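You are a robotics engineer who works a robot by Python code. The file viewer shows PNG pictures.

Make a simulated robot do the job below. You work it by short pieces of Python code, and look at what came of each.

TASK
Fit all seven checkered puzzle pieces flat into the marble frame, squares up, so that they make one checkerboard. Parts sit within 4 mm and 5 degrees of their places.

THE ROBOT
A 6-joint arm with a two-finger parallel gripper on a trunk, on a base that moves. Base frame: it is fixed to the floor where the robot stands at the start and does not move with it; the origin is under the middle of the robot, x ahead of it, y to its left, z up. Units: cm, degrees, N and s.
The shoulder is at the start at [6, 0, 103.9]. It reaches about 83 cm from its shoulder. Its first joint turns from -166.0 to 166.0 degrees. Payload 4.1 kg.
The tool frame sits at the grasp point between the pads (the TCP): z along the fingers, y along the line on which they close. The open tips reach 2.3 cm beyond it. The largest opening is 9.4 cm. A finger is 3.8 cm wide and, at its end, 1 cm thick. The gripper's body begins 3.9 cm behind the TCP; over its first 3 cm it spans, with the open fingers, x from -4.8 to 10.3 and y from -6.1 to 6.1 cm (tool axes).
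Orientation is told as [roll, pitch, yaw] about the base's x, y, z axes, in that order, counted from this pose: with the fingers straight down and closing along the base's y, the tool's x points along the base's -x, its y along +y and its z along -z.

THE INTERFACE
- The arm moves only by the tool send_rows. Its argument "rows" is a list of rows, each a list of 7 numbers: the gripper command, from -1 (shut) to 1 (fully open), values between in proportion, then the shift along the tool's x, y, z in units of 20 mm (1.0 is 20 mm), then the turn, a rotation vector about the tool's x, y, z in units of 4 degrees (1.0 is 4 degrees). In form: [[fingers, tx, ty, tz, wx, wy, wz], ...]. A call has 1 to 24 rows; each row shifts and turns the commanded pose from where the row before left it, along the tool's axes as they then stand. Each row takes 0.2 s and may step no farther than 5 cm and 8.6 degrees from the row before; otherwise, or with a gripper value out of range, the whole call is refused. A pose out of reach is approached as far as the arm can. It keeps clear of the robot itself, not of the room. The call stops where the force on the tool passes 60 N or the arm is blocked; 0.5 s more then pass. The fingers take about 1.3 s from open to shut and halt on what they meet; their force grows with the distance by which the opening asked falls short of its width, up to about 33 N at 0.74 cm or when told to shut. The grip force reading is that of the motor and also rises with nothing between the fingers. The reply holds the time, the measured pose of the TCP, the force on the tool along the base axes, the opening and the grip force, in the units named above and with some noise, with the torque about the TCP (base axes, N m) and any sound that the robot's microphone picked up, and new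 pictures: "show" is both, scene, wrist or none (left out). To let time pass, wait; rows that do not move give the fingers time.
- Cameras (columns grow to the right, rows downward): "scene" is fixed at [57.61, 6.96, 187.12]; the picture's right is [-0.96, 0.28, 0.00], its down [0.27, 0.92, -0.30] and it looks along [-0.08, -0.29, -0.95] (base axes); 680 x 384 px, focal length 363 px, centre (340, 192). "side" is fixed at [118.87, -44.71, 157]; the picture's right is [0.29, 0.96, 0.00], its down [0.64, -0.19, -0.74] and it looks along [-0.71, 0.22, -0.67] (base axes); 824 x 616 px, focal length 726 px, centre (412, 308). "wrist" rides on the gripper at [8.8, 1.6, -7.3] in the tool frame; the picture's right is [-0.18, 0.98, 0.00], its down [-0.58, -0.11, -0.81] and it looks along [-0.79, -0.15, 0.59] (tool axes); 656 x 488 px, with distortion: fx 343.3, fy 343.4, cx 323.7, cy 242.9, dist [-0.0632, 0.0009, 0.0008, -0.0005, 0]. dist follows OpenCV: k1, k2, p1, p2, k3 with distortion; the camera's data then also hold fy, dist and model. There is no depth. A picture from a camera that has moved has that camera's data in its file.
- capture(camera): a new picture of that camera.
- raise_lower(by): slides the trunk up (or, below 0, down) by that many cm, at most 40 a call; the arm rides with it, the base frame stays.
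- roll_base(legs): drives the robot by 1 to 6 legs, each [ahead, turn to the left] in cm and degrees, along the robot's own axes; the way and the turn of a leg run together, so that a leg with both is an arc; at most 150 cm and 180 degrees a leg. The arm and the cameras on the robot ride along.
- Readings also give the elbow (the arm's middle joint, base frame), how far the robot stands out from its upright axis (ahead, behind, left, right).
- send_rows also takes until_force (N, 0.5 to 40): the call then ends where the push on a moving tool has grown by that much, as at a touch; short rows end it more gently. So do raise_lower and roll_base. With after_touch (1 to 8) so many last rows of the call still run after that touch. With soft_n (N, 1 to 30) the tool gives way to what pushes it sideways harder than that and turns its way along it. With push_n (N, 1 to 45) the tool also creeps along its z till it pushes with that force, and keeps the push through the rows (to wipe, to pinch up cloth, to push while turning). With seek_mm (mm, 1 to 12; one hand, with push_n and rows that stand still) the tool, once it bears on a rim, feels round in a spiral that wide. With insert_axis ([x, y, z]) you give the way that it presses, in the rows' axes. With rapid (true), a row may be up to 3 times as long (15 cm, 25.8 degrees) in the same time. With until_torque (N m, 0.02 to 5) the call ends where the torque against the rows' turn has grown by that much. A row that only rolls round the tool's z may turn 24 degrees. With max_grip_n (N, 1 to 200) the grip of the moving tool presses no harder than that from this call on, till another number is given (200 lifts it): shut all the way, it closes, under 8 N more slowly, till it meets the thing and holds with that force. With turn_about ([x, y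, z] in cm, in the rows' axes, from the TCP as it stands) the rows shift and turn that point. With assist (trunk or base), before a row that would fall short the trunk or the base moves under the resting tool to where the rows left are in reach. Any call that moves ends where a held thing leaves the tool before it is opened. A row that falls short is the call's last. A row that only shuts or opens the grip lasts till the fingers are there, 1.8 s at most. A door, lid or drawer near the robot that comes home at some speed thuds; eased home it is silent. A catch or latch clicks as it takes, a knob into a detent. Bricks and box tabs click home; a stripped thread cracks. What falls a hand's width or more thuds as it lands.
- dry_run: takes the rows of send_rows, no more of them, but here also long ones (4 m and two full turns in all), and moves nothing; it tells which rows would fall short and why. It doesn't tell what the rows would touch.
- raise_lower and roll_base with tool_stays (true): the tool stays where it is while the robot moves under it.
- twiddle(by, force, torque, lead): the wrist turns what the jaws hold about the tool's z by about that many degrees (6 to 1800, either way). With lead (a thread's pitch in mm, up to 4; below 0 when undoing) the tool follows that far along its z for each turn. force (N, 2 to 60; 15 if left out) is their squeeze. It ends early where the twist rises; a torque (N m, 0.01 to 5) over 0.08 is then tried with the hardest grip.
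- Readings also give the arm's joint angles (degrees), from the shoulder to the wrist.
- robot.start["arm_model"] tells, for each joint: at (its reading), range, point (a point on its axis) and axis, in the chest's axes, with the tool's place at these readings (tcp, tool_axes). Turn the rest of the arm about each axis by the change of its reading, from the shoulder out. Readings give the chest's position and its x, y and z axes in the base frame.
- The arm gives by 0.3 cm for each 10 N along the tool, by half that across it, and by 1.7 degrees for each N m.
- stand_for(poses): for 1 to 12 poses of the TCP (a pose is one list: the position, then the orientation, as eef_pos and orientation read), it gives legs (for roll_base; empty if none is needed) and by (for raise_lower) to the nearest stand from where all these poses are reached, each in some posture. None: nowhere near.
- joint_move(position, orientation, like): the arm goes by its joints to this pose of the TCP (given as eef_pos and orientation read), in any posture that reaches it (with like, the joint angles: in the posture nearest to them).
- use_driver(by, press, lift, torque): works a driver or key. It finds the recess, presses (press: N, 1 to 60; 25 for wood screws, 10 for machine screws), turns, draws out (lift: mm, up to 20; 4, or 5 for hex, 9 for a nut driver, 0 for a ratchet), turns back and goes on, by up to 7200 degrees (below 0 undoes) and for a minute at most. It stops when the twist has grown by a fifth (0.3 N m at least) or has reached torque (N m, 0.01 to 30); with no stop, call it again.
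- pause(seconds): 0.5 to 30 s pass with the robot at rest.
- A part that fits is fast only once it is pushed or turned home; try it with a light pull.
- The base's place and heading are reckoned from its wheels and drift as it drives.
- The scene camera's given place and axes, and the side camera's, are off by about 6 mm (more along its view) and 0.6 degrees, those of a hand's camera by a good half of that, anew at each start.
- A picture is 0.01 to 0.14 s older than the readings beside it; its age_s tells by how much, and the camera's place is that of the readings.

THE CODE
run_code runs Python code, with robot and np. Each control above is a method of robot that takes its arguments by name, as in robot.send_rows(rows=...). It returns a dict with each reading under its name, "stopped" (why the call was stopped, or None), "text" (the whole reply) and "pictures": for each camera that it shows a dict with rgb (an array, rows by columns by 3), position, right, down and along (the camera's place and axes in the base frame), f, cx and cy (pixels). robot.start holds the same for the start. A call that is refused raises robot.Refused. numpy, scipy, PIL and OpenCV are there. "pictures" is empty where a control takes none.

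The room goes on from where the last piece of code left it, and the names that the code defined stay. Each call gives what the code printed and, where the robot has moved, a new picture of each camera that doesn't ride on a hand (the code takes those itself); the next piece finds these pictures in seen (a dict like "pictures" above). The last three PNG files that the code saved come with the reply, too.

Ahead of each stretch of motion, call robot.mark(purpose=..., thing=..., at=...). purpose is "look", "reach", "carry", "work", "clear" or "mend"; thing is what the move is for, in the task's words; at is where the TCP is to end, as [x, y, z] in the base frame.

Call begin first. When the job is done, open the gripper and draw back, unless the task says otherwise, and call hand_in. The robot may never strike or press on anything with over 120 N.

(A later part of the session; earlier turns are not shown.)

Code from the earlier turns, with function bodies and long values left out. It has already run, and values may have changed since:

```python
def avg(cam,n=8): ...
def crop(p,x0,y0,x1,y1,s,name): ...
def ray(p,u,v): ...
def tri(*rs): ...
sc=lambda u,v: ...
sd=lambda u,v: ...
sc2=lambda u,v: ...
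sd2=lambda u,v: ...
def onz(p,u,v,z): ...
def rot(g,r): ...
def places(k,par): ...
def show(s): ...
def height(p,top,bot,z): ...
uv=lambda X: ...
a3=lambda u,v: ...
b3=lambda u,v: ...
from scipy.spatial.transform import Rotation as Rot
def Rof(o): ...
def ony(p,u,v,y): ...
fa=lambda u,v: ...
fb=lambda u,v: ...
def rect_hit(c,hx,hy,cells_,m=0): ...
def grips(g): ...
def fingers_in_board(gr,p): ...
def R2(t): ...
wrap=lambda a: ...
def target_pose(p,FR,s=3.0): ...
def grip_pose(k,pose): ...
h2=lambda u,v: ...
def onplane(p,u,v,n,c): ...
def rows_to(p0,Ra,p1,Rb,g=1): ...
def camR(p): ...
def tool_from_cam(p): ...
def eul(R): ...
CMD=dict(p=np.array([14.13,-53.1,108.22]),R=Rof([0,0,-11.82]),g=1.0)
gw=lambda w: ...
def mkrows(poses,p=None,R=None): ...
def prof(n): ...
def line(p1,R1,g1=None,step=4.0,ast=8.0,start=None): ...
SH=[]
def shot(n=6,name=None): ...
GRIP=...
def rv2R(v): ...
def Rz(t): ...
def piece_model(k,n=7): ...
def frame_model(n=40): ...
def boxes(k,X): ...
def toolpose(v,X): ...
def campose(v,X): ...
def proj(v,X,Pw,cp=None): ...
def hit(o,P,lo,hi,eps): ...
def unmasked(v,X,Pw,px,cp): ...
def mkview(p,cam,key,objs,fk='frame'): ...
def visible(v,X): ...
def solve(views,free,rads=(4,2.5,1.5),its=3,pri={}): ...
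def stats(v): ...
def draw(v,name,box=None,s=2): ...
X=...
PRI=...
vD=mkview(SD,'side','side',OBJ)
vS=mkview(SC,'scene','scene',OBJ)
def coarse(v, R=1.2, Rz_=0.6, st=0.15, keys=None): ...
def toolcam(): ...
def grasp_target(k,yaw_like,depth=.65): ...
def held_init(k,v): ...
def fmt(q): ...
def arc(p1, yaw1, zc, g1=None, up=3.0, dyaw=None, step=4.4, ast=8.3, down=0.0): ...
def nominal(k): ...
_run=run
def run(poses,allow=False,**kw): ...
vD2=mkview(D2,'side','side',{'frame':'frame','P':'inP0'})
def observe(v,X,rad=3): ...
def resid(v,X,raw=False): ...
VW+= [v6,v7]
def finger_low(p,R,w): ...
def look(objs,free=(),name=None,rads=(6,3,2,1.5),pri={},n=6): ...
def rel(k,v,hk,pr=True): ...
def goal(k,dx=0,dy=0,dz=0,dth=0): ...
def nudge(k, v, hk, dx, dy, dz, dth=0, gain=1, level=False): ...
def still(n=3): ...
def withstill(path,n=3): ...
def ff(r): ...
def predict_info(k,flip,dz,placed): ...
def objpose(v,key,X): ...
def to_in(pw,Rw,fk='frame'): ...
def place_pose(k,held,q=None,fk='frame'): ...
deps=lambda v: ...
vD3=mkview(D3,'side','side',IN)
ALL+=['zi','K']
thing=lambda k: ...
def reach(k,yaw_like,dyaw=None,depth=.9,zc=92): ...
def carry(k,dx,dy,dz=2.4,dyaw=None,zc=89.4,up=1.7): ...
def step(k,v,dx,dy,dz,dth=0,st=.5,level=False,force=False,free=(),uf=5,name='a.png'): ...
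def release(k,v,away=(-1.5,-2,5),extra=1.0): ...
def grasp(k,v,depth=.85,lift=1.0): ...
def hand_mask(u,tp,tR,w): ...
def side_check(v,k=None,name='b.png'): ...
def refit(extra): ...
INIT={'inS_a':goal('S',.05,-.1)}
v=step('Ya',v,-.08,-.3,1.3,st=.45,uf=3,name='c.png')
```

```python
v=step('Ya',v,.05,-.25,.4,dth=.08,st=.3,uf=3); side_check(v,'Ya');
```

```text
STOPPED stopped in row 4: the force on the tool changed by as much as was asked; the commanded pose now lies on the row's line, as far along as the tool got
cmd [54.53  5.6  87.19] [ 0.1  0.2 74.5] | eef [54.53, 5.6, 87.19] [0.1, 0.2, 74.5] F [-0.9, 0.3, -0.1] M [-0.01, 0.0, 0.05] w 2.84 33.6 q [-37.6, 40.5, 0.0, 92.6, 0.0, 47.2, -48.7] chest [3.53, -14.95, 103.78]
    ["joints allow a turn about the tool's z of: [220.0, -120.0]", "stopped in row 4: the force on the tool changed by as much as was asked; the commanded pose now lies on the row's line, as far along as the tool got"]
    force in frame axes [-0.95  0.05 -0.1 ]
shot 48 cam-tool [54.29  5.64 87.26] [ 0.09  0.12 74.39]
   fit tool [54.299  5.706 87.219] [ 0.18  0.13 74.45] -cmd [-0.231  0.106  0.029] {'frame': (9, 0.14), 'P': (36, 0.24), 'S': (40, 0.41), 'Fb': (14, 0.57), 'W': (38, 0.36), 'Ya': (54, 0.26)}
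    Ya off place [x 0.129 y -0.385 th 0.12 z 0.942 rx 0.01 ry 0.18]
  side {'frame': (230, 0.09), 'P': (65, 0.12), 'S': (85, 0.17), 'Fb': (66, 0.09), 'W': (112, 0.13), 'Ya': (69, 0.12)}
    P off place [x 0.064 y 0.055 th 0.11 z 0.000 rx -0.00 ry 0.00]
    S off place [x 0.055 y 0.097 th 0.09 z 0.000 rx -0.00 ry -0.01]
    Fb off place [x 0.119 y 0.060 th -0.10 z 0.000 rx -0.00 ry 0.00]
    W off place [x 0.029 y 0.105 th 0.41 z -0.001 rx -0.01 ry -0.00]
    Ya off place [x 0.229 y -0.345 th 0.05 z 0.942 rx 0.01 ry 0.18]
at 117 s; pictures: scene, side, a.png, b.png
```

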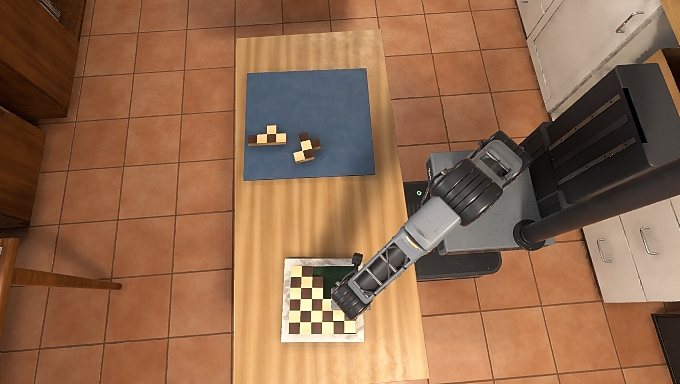

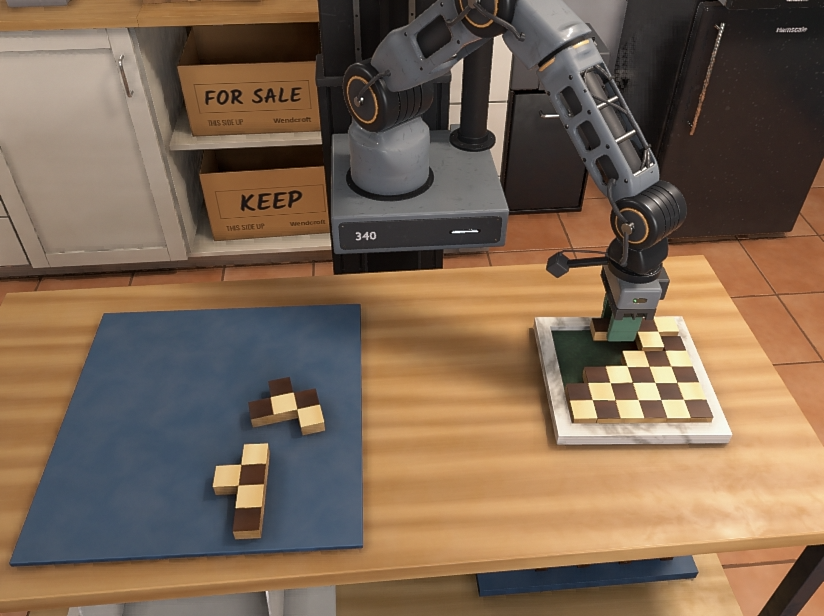

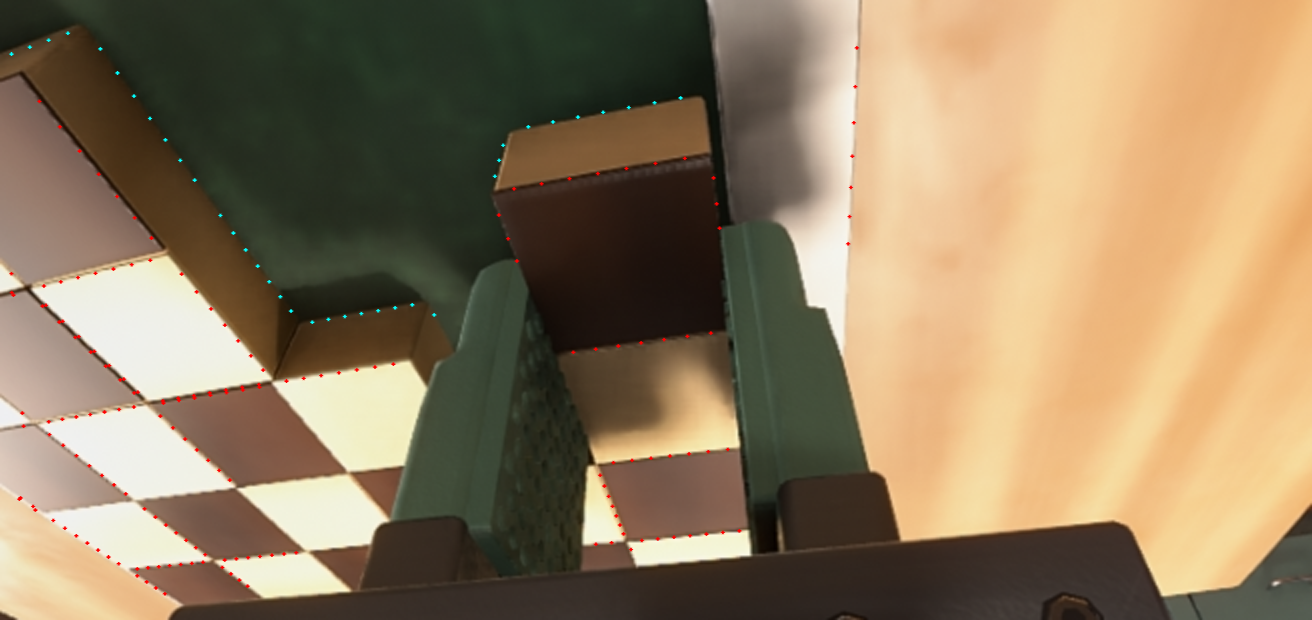

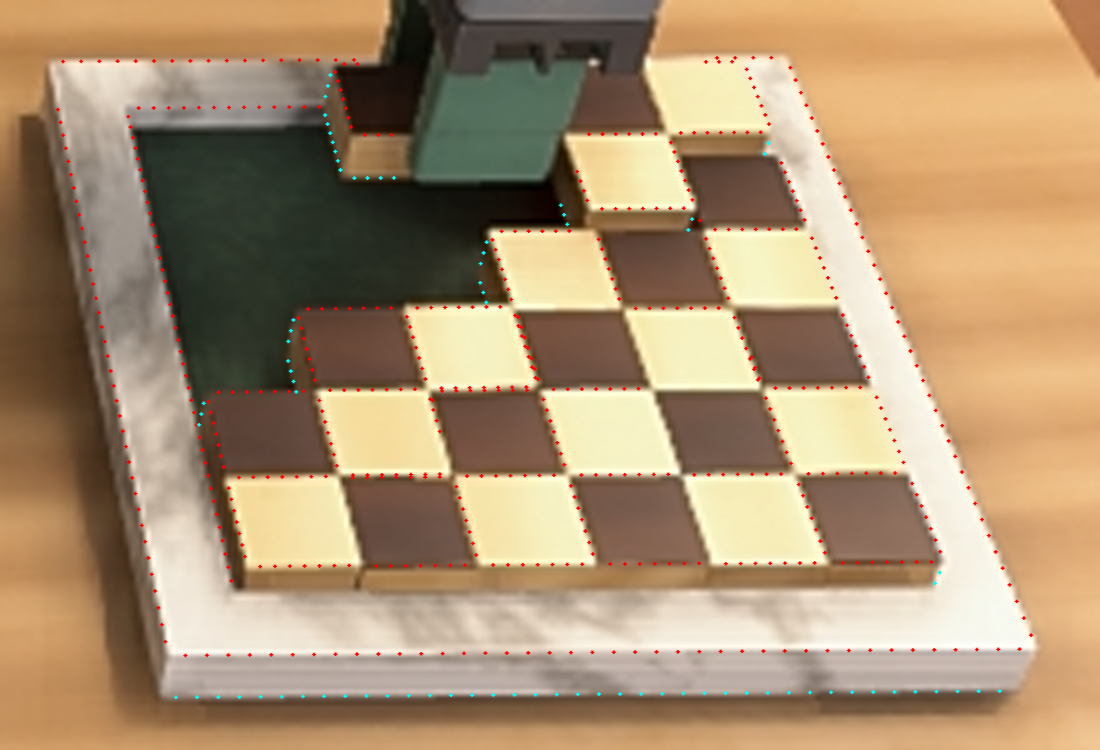

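```python
u=SH[47]['v']; CMD.update(p=SH[47]['cmd'][0].copy(),R=SH[47]['cmd'][1].copy()); p1,R1=nudge('Ya',u,'heldYa',.05,-.25,.4,.08)
f_=.6; CMD.update(p=CMD['p']+(p1-CMD['p'])*f_,R=rv2R(Rot.from_matrix(R1@CMD['R'].T).as_rotvec()*f_)@CMD['R']); print(CMD['p'],eul(CMD['R']))
def run(poses,allow=False,**kw):
    start=(CMD['p'].copy(),CMD['R'].copy(),CMD['g']); r=_run(poses,**kw)
    if r['stopped'] and "row's line" in r['stopped']:
        import re; n=int(re.search(r'row (\d+)',r['stopped']).group(1)); L=[start]+list(poses); a,b=L[n-1],L[n]; d=np.array(b[0])-a[0]
        f=float(np.clip((np.array(r['eef_pos'])+[.15,0,0]-a[0])@d/max(d@d,1e-9),0,1))
        CMD.update(p=a[0]+d*f,R=rv2R(Rot.from_matrix(b[1]@a[1].T).as_rotvec()*f)@a[1])
    if r['stopped'] and not allow: raise RuntimeError(r['stopped'])
    return r
v=step('Ya',v,.02,-.22,.4,dth=None,st=.25,uf=4); side_check(v,'Ya');
```

```text
[54.63602709  5.78977297 87.15372101] [ 0.          0.         73.91845498]
cmd [54.58  5.98 86.61] [ 0.    0.   73.92] | eef [54.41, 5.79, 86.68] [0.0, 0.2, 74.4] F [0.1, 0.1, -0.8] M [0.01, 0.01, 0.03] w 2.84 33.1 q [-37.8, 40.9, 0.0, 92.7, 0.0, 46.6, -48.4] chest [3.53, -14.95, 103.78]
    ["joints allow a turn about the tool's z of: [220.0, -120.0]"]
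    force in frame axes [ 0.07  0.12 -0.8 ]
shot 49 cam-tool [54.12  5.82 86.79] [ 0.12  0.14 74.44]
   fit tool [54.204  5.818 86.767] [ 0.13  0.17 74.4 ] -cmd [-0.372 -0.16   0.155] {'frame': (11, 0.15), 'P': (32, 0.17), 'S': (35, 0.34), 'Fb': (14, 0.52), 'W': (36, 0.39), 'Ya': (54, 0.24)}
    Ya off place [x 0.011 y -0.305 th 0.07 z 0.488 rx -0.03 ry 0.13]
  side {'frame': (230, 0.09), 'P': (65, 0.1), 'S': (86, 0.17), 'Fb': (87, 0.11), 'W': (110, 0.13), 'Ya': (68, 0.11)}
    P off place [x 0.072 y 0.056 th 0.03 z 0.000 rx -0.00 ry 0.01]
    S off place [x 0.055 y 0.096 th 0.11 z 0.000 rx -0.00 ry -0.01]
    Fb off place [x 0.105 y 0.056 th 0.09 z 0.000 rx -0.00 ry 0.00]
    W off place [x 0.029 y 0.105 th 0.41 z -0.001 rx -0.01 ry -0.00]
    Ya off place [x 0.087 y -0.253 th 0.01 z 0.488 rx -0.03 ry 0.13]
at 118 s; pictures: scene, side, a.png, b.png
```

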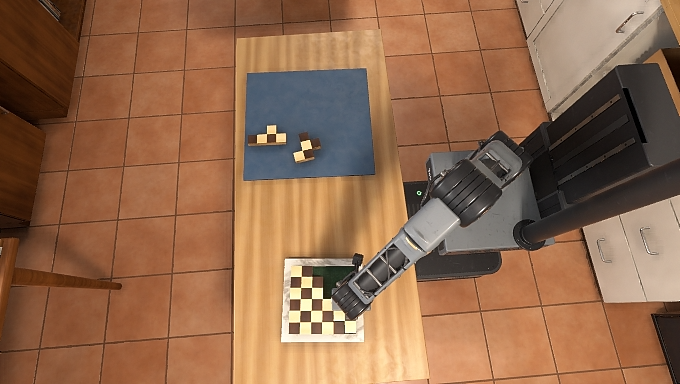

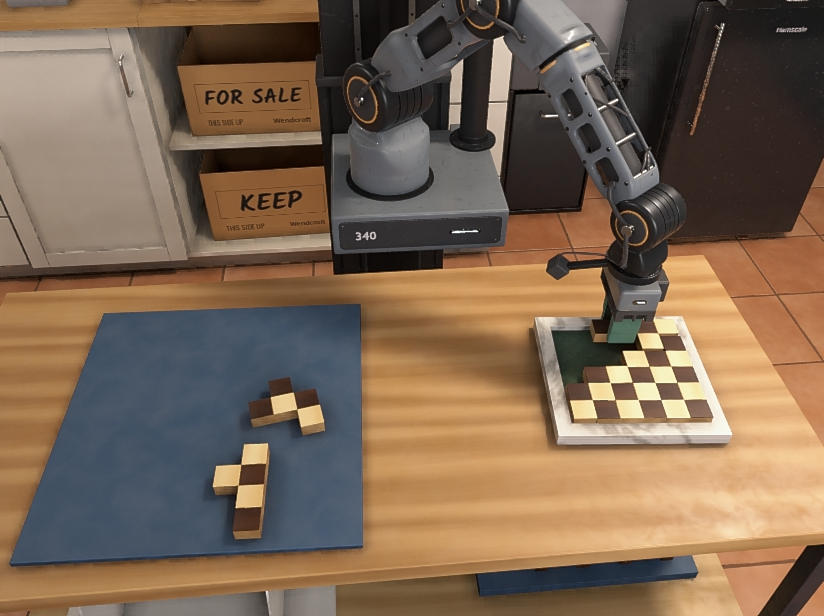

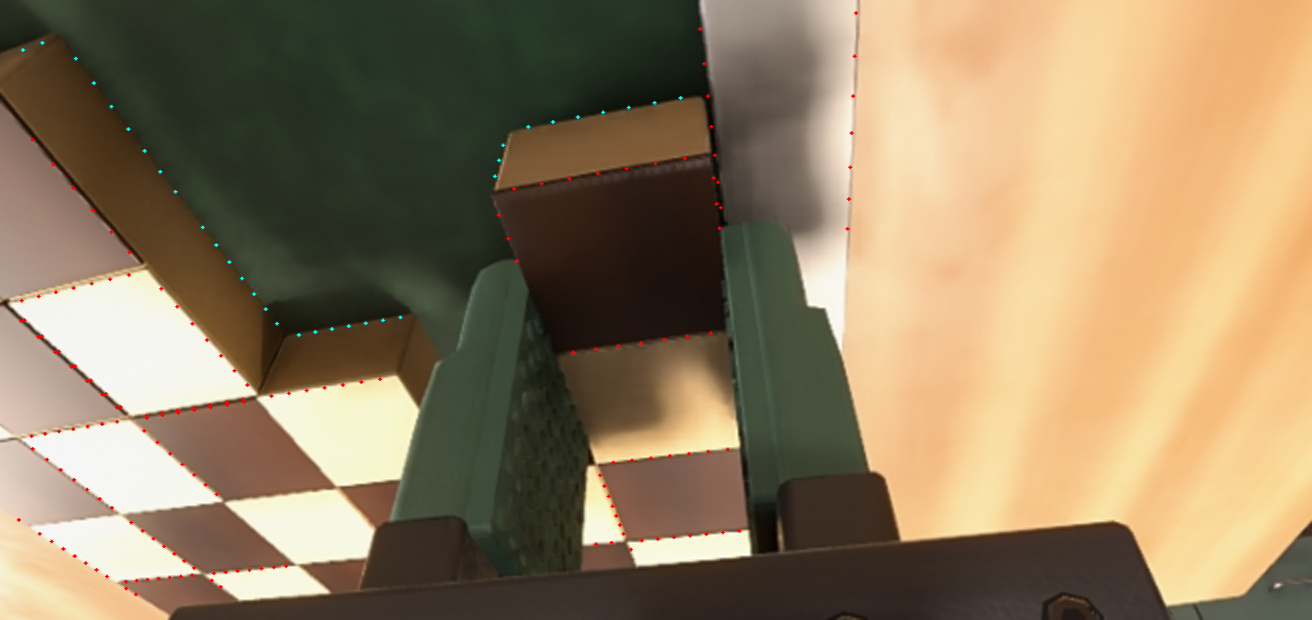

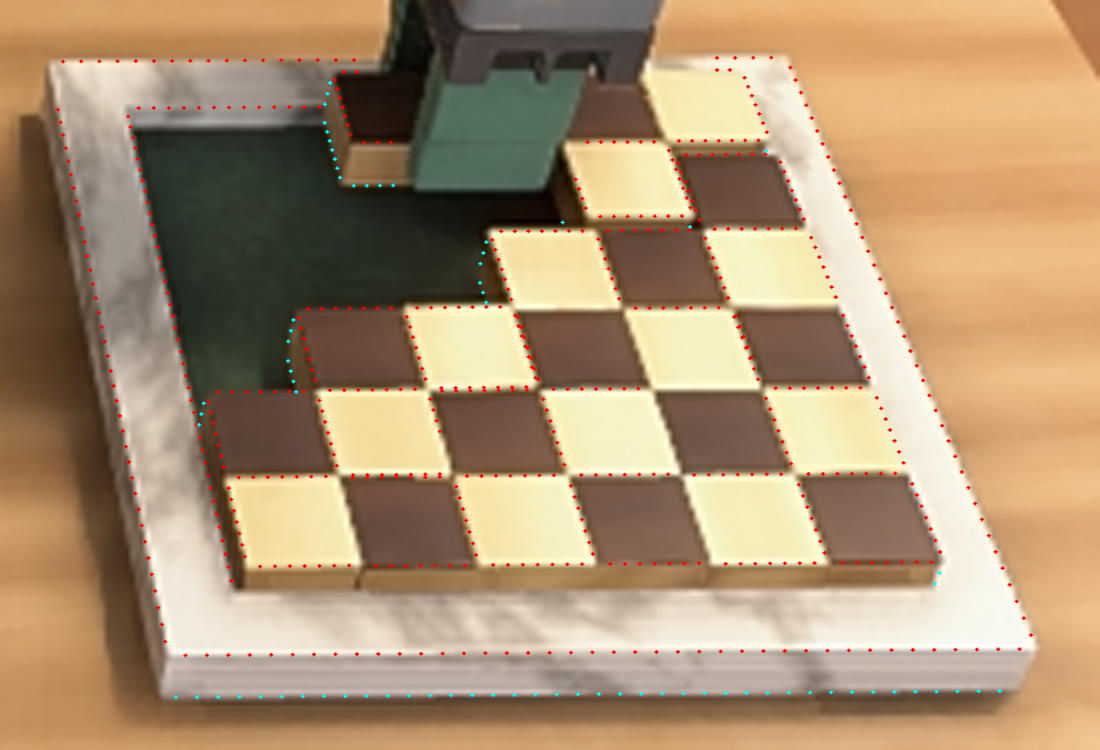

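```python
v=step('Ya',v,-.05,.03,.14,dth=None,st=.18,force=True); side_check(v,'Ya');
```

```text
cmd [54.61  6.32 86.26] [ 0.    0.   73.92] | eef [54.36, 6.09, 86.54] [0.1, 0.2, 74.4] F [0.1, 1.0, -1.1] M [0.0, -0.03, -0.01] w 2.84 32.4 q [-38.0, 41.6, 0.0, 92.1, 0.0, 46.5, -48.2] chest [3.53, -14.95, 103.78]
    ['mean force: [0.03, -0.04, -0.33]', "joints allow a turn about the tool's z of: [220.0, -120.0]"]
    force in frame axes [ 0.04 -0.03 -0.33]
shot 50 cam-tool [54.31  6.08 86.35] [ 0.13  0.18 74.35]
   fit tool [54.305  6.115 86.463] [ 0.17  0.17 74.37] -cmd [-0.302 -0.202  0.199] {'frame': (11, 0.06), 'P': (32, 0.15), 'S': (34, 0.35), 'Fb': (17, 0.63), 'W': (34, 0.38), 'Ya': (54, 0.23)}
    Ya off place [x 0.029 y 0.008 th 0.04 z 0.184 rx -0.02 ry 0.17]
  side {'frame': (230, 0.09), 'P': (67, 0.1), 'S': (86, 0.17), 'Fb': (73, 0.1), 'W': (111, 0.13), 'Ya': (68, 0.11)}
    P off place [x 0.071 y 0.054 th 0.06 z 0.000 rx -0.00 ry 0.01]
    S off place [x 0.055 y 0.097 th 0.11 z 0.000 rx -0.00 ry -0.01]
    Fb off place [x 0.106 y 0.062 th -0.12 z 0.000 rx -0.00 ry 0.00]
    W off place [x 0.029 y 0.105 th 0.41 z -0.001 rx -0.01 ry -0.00]
    Ya off place [x 0.130 y 0.051 th -0.10 z 0.184 rx -0.02 ry 0.17]
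at 119 s; pictures: scene, side, a.png, b.png
```

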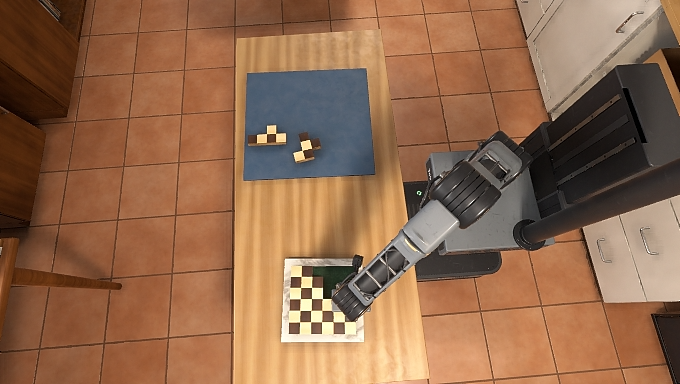

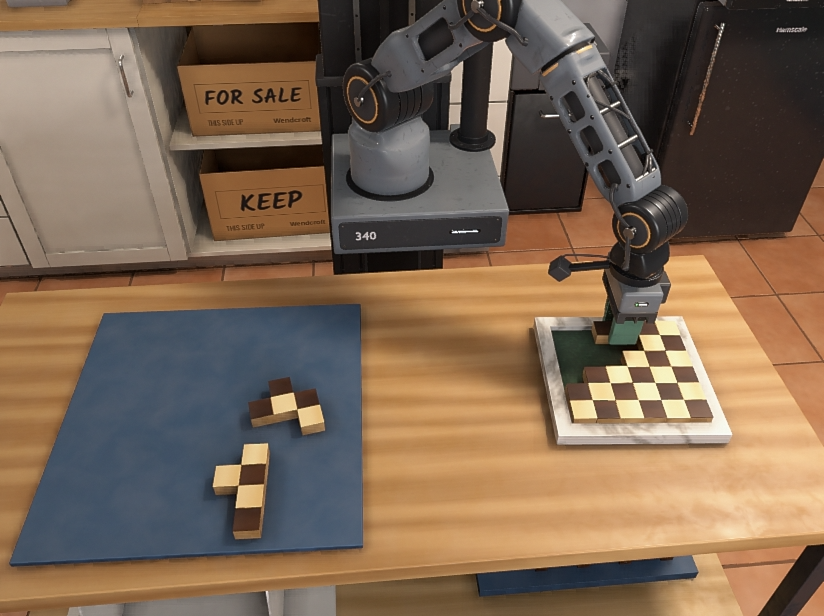

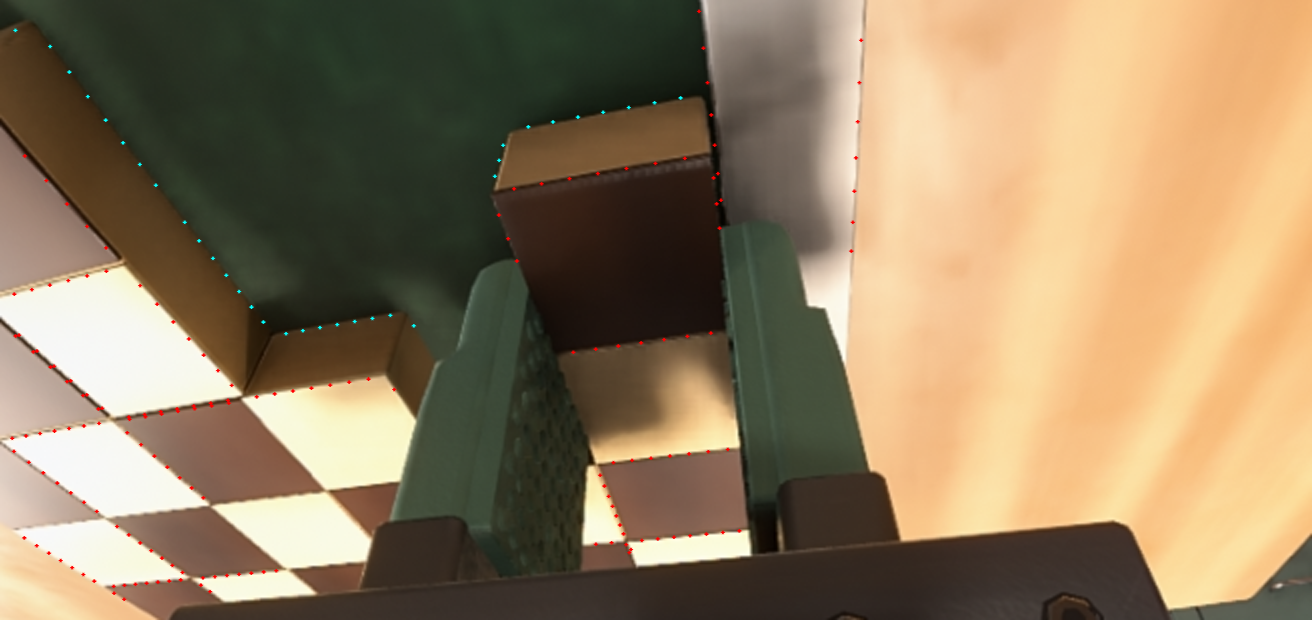

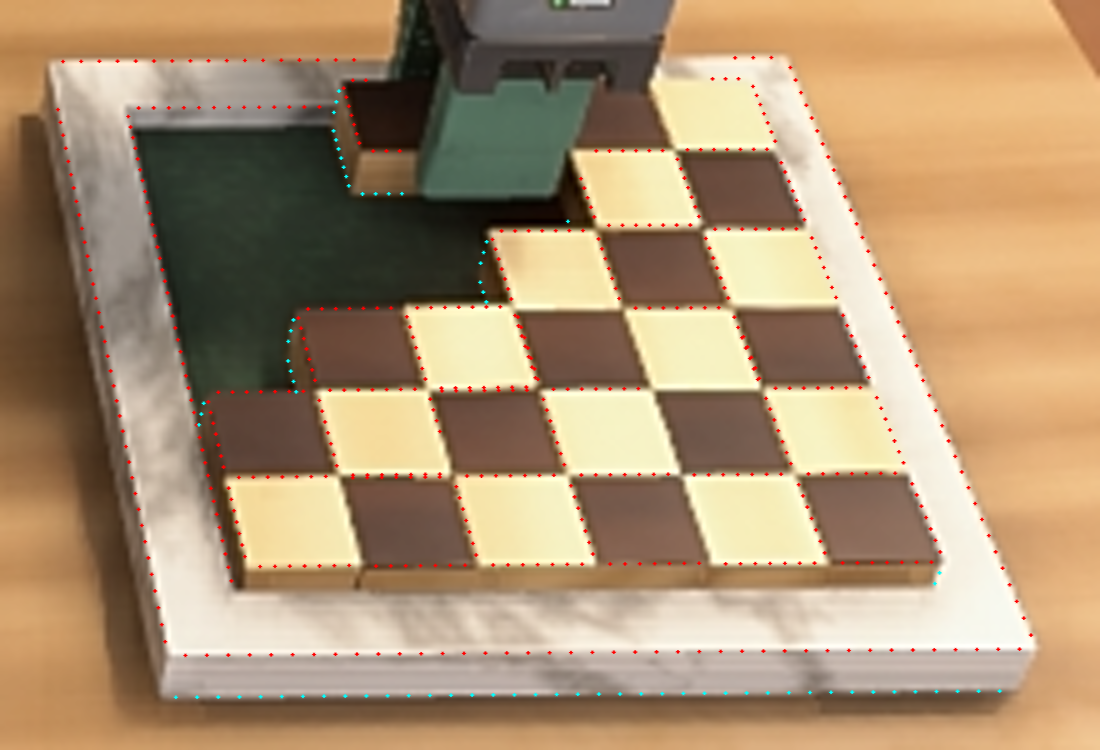

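```python
v=step('Ya',v,-.11,.05,.12,dth=None,st=.18,force=True,name='c.png')
assert not v['stop'] and v['e'][0]<-.035
v=release('Ya',v,away=(.5,-4,6)); side_check(v);
```

```text
cmd [54.49  6.39 86.2 ] [ 0.    0.   73.92] | eef [54.34, 6.06, 86.43] [0.1, 0.2, 74.4] F [0.5, -2.1, -0.6] M [-0.04, 0.01, 0.01] w 2.84 32.7 q [-38.2, 41.5, 0.0, 92.3, -0.1, 46.4, -47.9] chest [3.53, -14.97, 103.78]
    ['mean force: [-0.11, -3.16, 0.02]', "joints allow a turn about the tool's z of: [220.0, -120.0]"]
    force in frame axes [ 0.75 -3.07  0.02]
shot 51 cam-tool [54.19  6.25 86.33] [ 0.03  0.23 74.46]
   fit tool [54.209  6.15  86.398] [ 0.1   0.18 74.37] -cmd [-0.276 -0.244  0.199] {'frame': (8, 0.8), 'P': (31, 0.17), 'S': (31, 0.41), 'Fb': (17, 0.59), 'W': (34, 0.49), 'Ya': (54, 0.21)}
    Ya off place [x -0.073 y 0.016 th 0.05 z 0.119 rx -0.04 ry 0.11]
cmd [54.99  2.39 92.2 ] [ 0.    0.   73.92] | eef [54.79, 2.25, 92.09] [0.1, 0.2, 74.4] F [-1.1, 0.5, -0.1] M [0.01, 0.01, 0.0] w 4.06 0.0 q [-33.8, 33.8, 0.0, 94.4, 0.0, 52.0, -52.3] chest [3.53, -14.92, 103.78]
    ["joints allow a turn about the tool's z of: [220.0, -120.0]"]
shot 52 cam-tool [54.52  2.39 92.12] [ 0.08  0.16 74.23]
   fit tool [54.68   2.345 92.109] [ 0.12  0.13 74.37] -cmd [-0.305 -0.049 -0.091] {'frame': (49, 0.08), 'P': (4, 0.04), 'S': (70, 0.17), 'Fb': (46, 0.11), 'W': (97, 0.26), 'Ya': (92, 0.18)}
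    inP [x 7.531 y 7.547 th 180.07 z 0.000 rx -0.01 ry 0.00]
    inS [x 7.527 y 1.578 th 180.07 z 0.000 rx -0.00 ry -0.01]
    inFb [x -4.402 y 7.540 th 0.05 z 0.000 rx -0.00 ry 0.00]
    inW [x 7.557 y -7.394 th 90.61 z -0.000 rx -0.01 ry -0.00]
    inYa [x -7.582 y -1.437 th -0.18 z 0.000 rx -0.00 ry 0.00]
    P off place [x 0.032 y 0.044 th 0.07 z 0.000 rx -0.01 ry 0.00]
    S off place [x 0.030 y 0.075 th 0.07 z -0.000 rx -0.00 ry -0.01]
    Fb off place [x 0.100 y 0.042 th 0.05 z 0.000 rx -0.00 ry 0.00]
    W off place [x 0.032 y 0.068 th 0.61 z -0.001 rx -0.01 ry -0.00]
    Ya off place [x -0.067 y 0.061 th -0.18 z -0.000 rx -0.00 ry 0.00]
  side {'frame': (239, 0.09), 'P': (67, 0.1), 'S': (88, 0.18), 'Fb': (81, 0.11), 'W': (113, 0.13), 'Ya': (112, 0.09)}
    P off place [x 0.073 y 0.054 th 0.05 z 0.000 rx -0.00 ry 0.01]
    S off place [x 0.056 y 0.094 th 0.12 z -0.000 rx -0.00 ry -0.01]
    Fb off place [x 0.097 y 0.059 th 0.03 z 0.000 rx -0.00 ry 0.00]
    W off place [x 0.028 y 0.105 th 0.39 z -0.001 rx -0.02 ry -0.00]
    Ya off place [x -0.063 y 0.062 th 0.06 z -0.000 rx -0.00 ry 0.00]
at 122 s; pictures: scene, side, c.png, a.png, b.png
```

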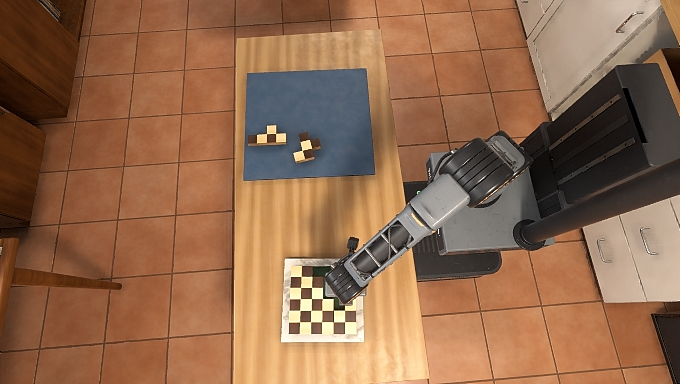

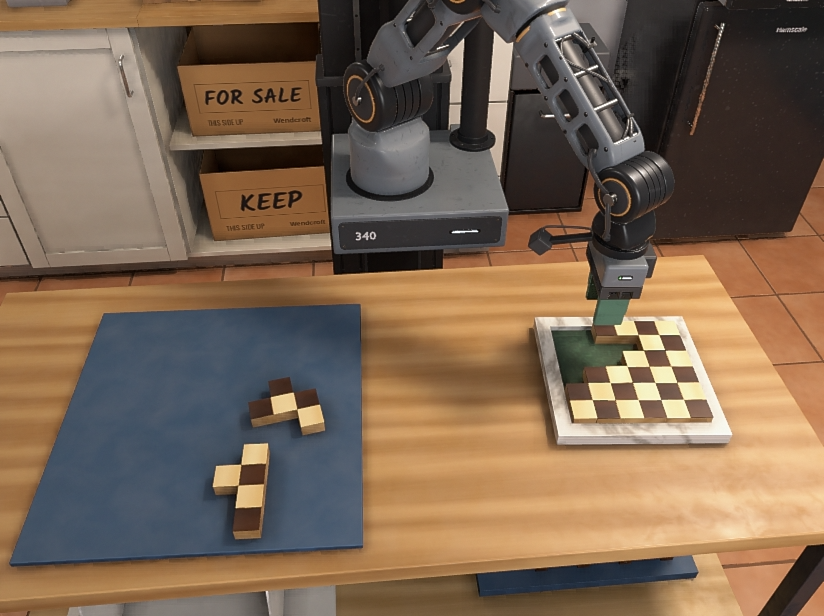

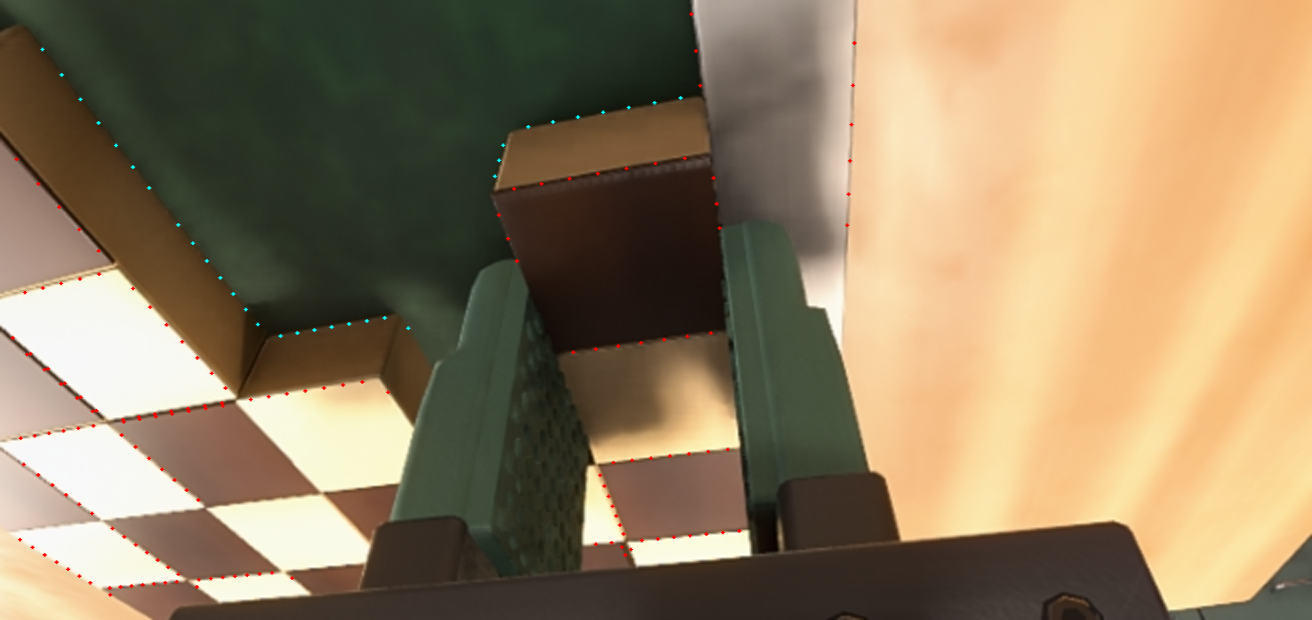

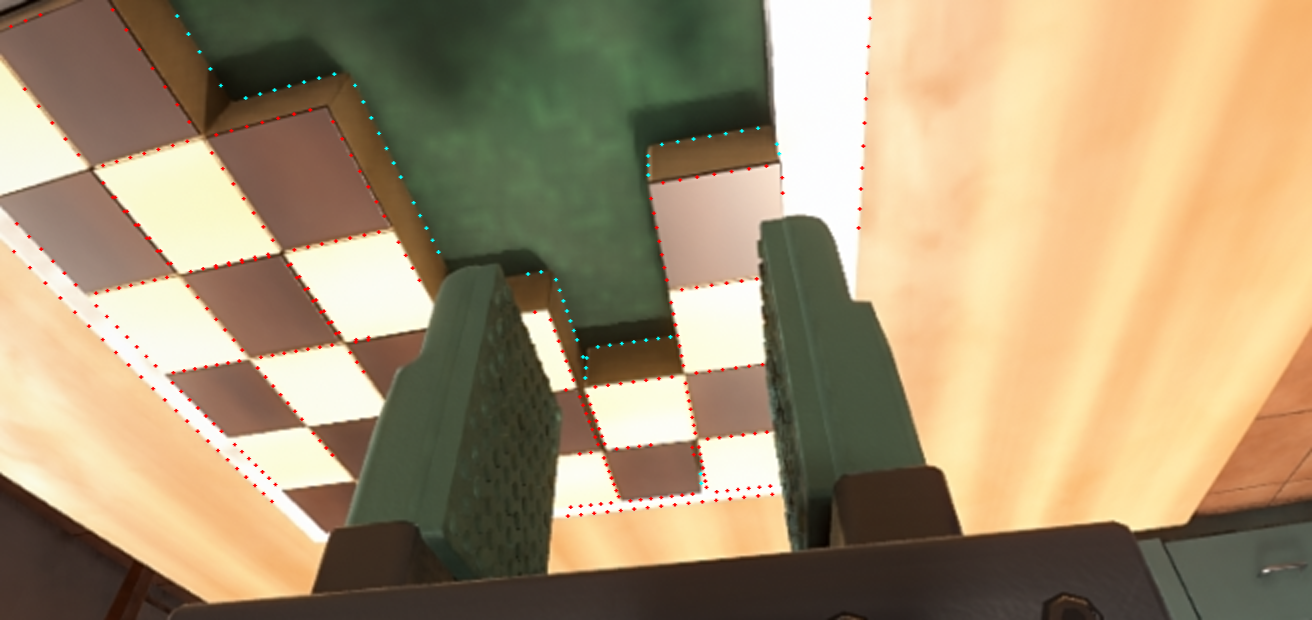

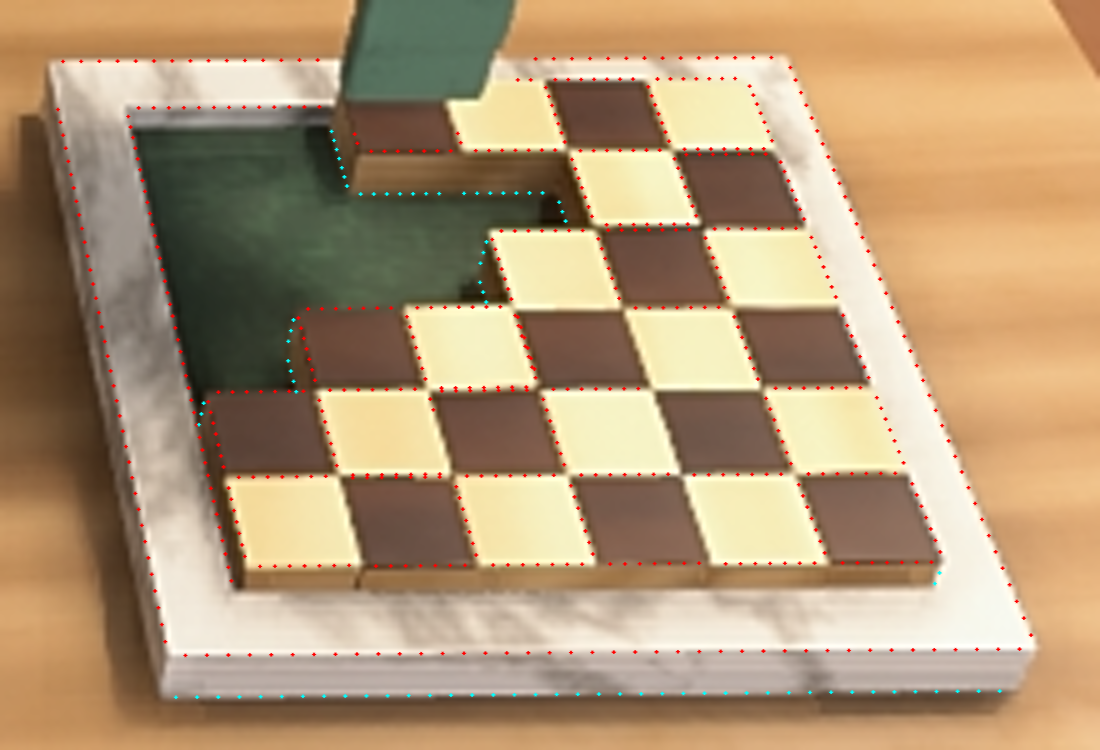

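```python
GRIP['Fa']=(0,6,(4.5,3.9))
v=reach('Fa',-90,dyaw=-165,depth=.85)
```

```text
grasp [ 56.01 -38.72  85.85] -90.49
22 every row is in reach
cmd [ 56.01 -38.72  88.25] [  0.     0.   -90.49] | eef [56.19, -38.73, 88.53] [-0.1, 0.0, -90.2] F [-0.5, 0.3, 0.2] M [0.01, 0.0, -0.01] w 7.31 0.0 q [14.1, 42.0, 0.0, 87.2, 0.0, 50.9, 64.2] chest [3.53, -14.96, 103.78]
    ["joints allow a turn about the tool's z of: [100.0, -230.0]"]
shot 53 cam-tool [ 55.93 -38.95  88.49] [ -0.19   0.05 -90.22]
   fit tool [ 55.987 -38.814  88.451] [ -0.17   0.05 -90.25] -cmd [-0.022 -0.09   0.2  ] {'Fa': (126, 0.15), 'Yb': (34, 0.16)}
    matFa [ 51.481 -42.594  -0.009]
at 127 s; pictures: scene, side, a.png
```

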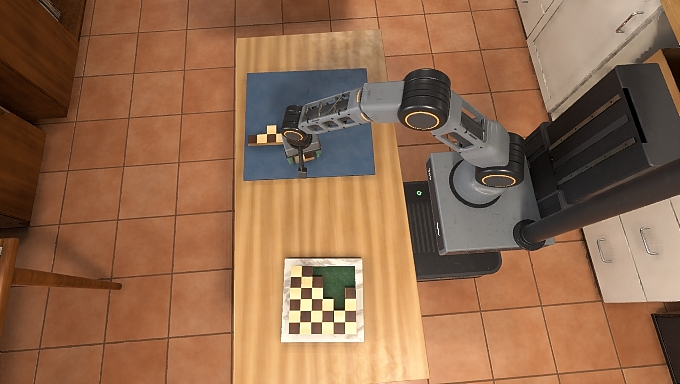

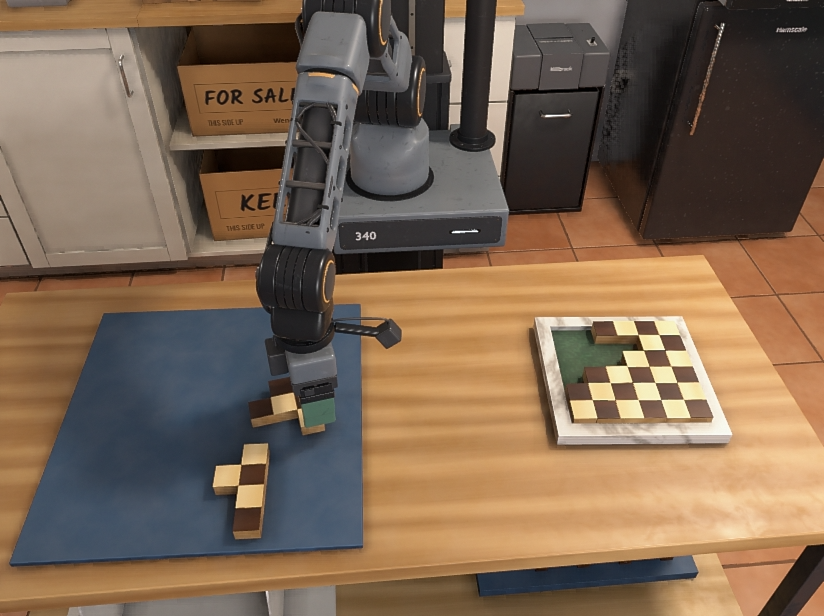

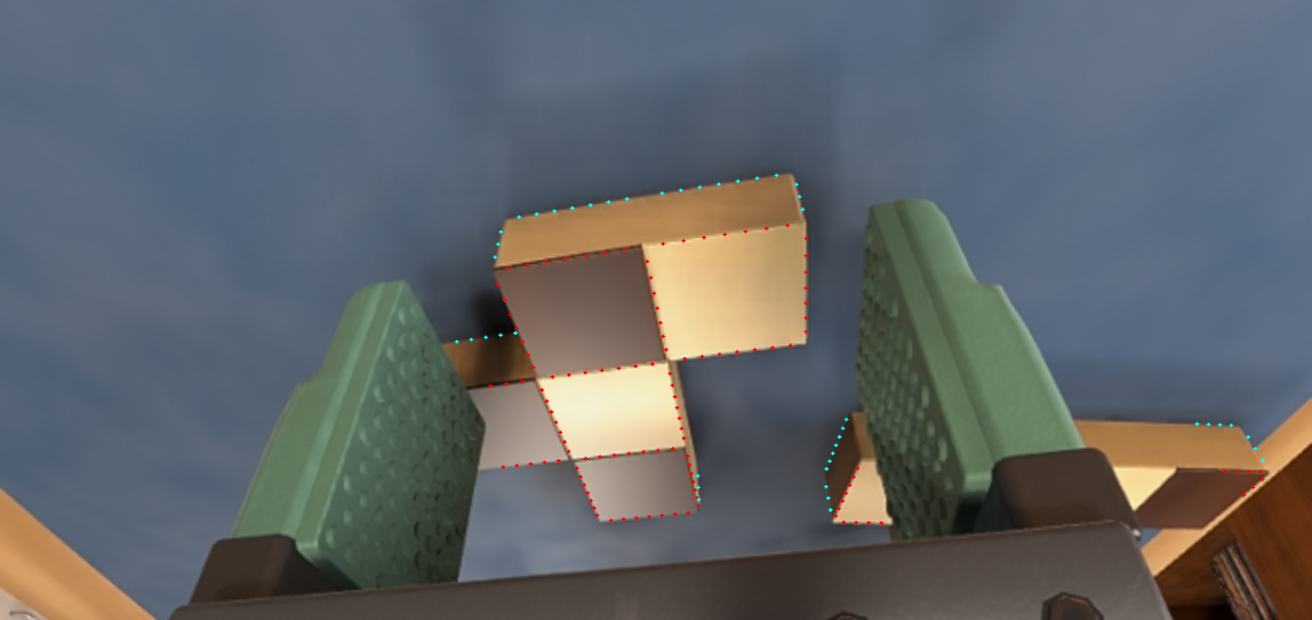

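```python
CMD['p']=CMD['p']+[0,0,.17]; CMD['R']=Rz(np.radians(.22))@CMD['R']
v=grasp('Fa',v,depth=.85)
assert abs(X['heldFa'][5])<.01 and stats(v)['Fa'][1]<.5
v=carry('Fa',.2,-.45,dz=2.45,dyaw=165); side_check(v,'Fa');
```

```text
shot 54 cam-tool [ 55.92 -38.75  85.84] [ -0.15   0.04 -90.68]
   fit tool [ 55.918 -38.799  85.847] [ -0.13  -0.02 -90.64] -cmd [-0.175 -0.101 -0.004] {'Fa': (107, 0.27), 'Yb': (11, 0.34)}
expected [x 3.833 y -4.500 th 90.00 z -1.457 rx 0.00 ry 0.00]
cmd [ 56.09 -38.7   85.85] [  0.    0.  -90.5] | eef [56.05, -38.69, 85.86] [0.0, 0.0, -90.5] F [0.0, 0.6, -0.7] M [-0.01, 0.01, -0.01] w 5.87 32.9 q [14.1, 44.6, 0.0, 87.7, 0.0, 47.7, 64.7] chest [3.53, -14.96, 103.78]
    ['mean force: [-0.08, -0.17, 0.29]', "joints allow a turn about the tool's z of: [100.0, -230.0]"]
cmd [ 56.09 -38.7   86.85] [  0.    0.  -90.5] | eef [55.89, -38.89, 86.85] [-0.1, 0.0, -90.5] F [0.2, 0.0, -0.9] M [0.01, -0.01, -0.01] w 5.87 32.4 q [14.1, 43.4, 0.0, 87.7, 0.0, 49.0, 64.7] chest [3.53, -14.96, 103.78]
    ["joints allow a turn about the tool's z of: [100.0, -230.0]"]
shot 55 cam-tool [ 55.9  -38.84  86.87] [ -0.14   0.04 -90.56]
   fit tool [ 55.9   -38.863  86.865] [ -0.11   0.02 -90.53] -cmd [-0.193 -0.165  0.014] {'Yb': (13, 0.07), 'Fa': (84, 0.26)}
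    heldFa [x 3.852 y -4.496 th 90.01 z -1.447 rx 0.05 ry -0.11]
24 164.80876979060963 every row is in reach
cmd [54.18 -0.54 88.71] [ 0.    0.   74.31] | eef [53.93, -0.52, 88.66] [0.0, 0.2, 74.5] F [-0.4, -0.8, -0.2] M [-0.01, 0.0, -0.03] w 5.87 32.8 q [-31.1, 34.7, 0.0, 100.0, -0.3, 45.4, -54.8] chest [3.53, -14.94, 103.78]
    ["joints allow a turn about the tool's z of: [220.0, -110.0]"]
shot 56 cam-tool [53.74 -0.34 88.65] [-0.11  0.28 74.32]
   fit tool [53.833 -0.448 88.64 ] [-0.05  0.21 74.33] -cmd [-0.343  0.087 -0.071] {'frame': (75, 0.12), 'S': (25, 0.21), 'W': (64, 0.37), 'Ya': (33, 0.29), 'Fa': (80, 0.17)}
    heldFa [x 3.812 y -4.498 th 90.01 z -1.406 rx 0.02 ry -0.12]
    Fa off place [x -0.151 y -0.504 th 0.02 z 2.410 rx -0.09 ry -0.03]
  side {'frame': (227, 0.09), 'P': (69, 0.1), 'S': (88, 0.18), 'Fb': (79, 0.12), 'W': (110, 0.12), 'Ya': (62, 0.06), 'Fa': (66, 0.17)}
    P off place [x 0.072 y 0.053 th 0.08 z 0.000 rx -0.00 ry 0.01]
    S off place [x 0.055 y 0.094 th 0.13 z -0.000 rx -0.00 ry -0.01]
    Fb off place [x 0.095 y 0.057 th 0.10 z 0.000 rx -0.00 ry 0.00]
    W off place [x 0.029 y 0.104 th 0.39 z -0.001 rx -0.02 ry -0.00]
    Ya off place [x -0.071 y 0.066 th -0.11 z -0.000 rx -0.00 ry 0.00]
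    Fa off place [x -0.101 y -0.503 th 0.27 z 2.410 rx -0.09 ry -0.03]
at 135 s; pictures: scene, side, a.png, b.png
```

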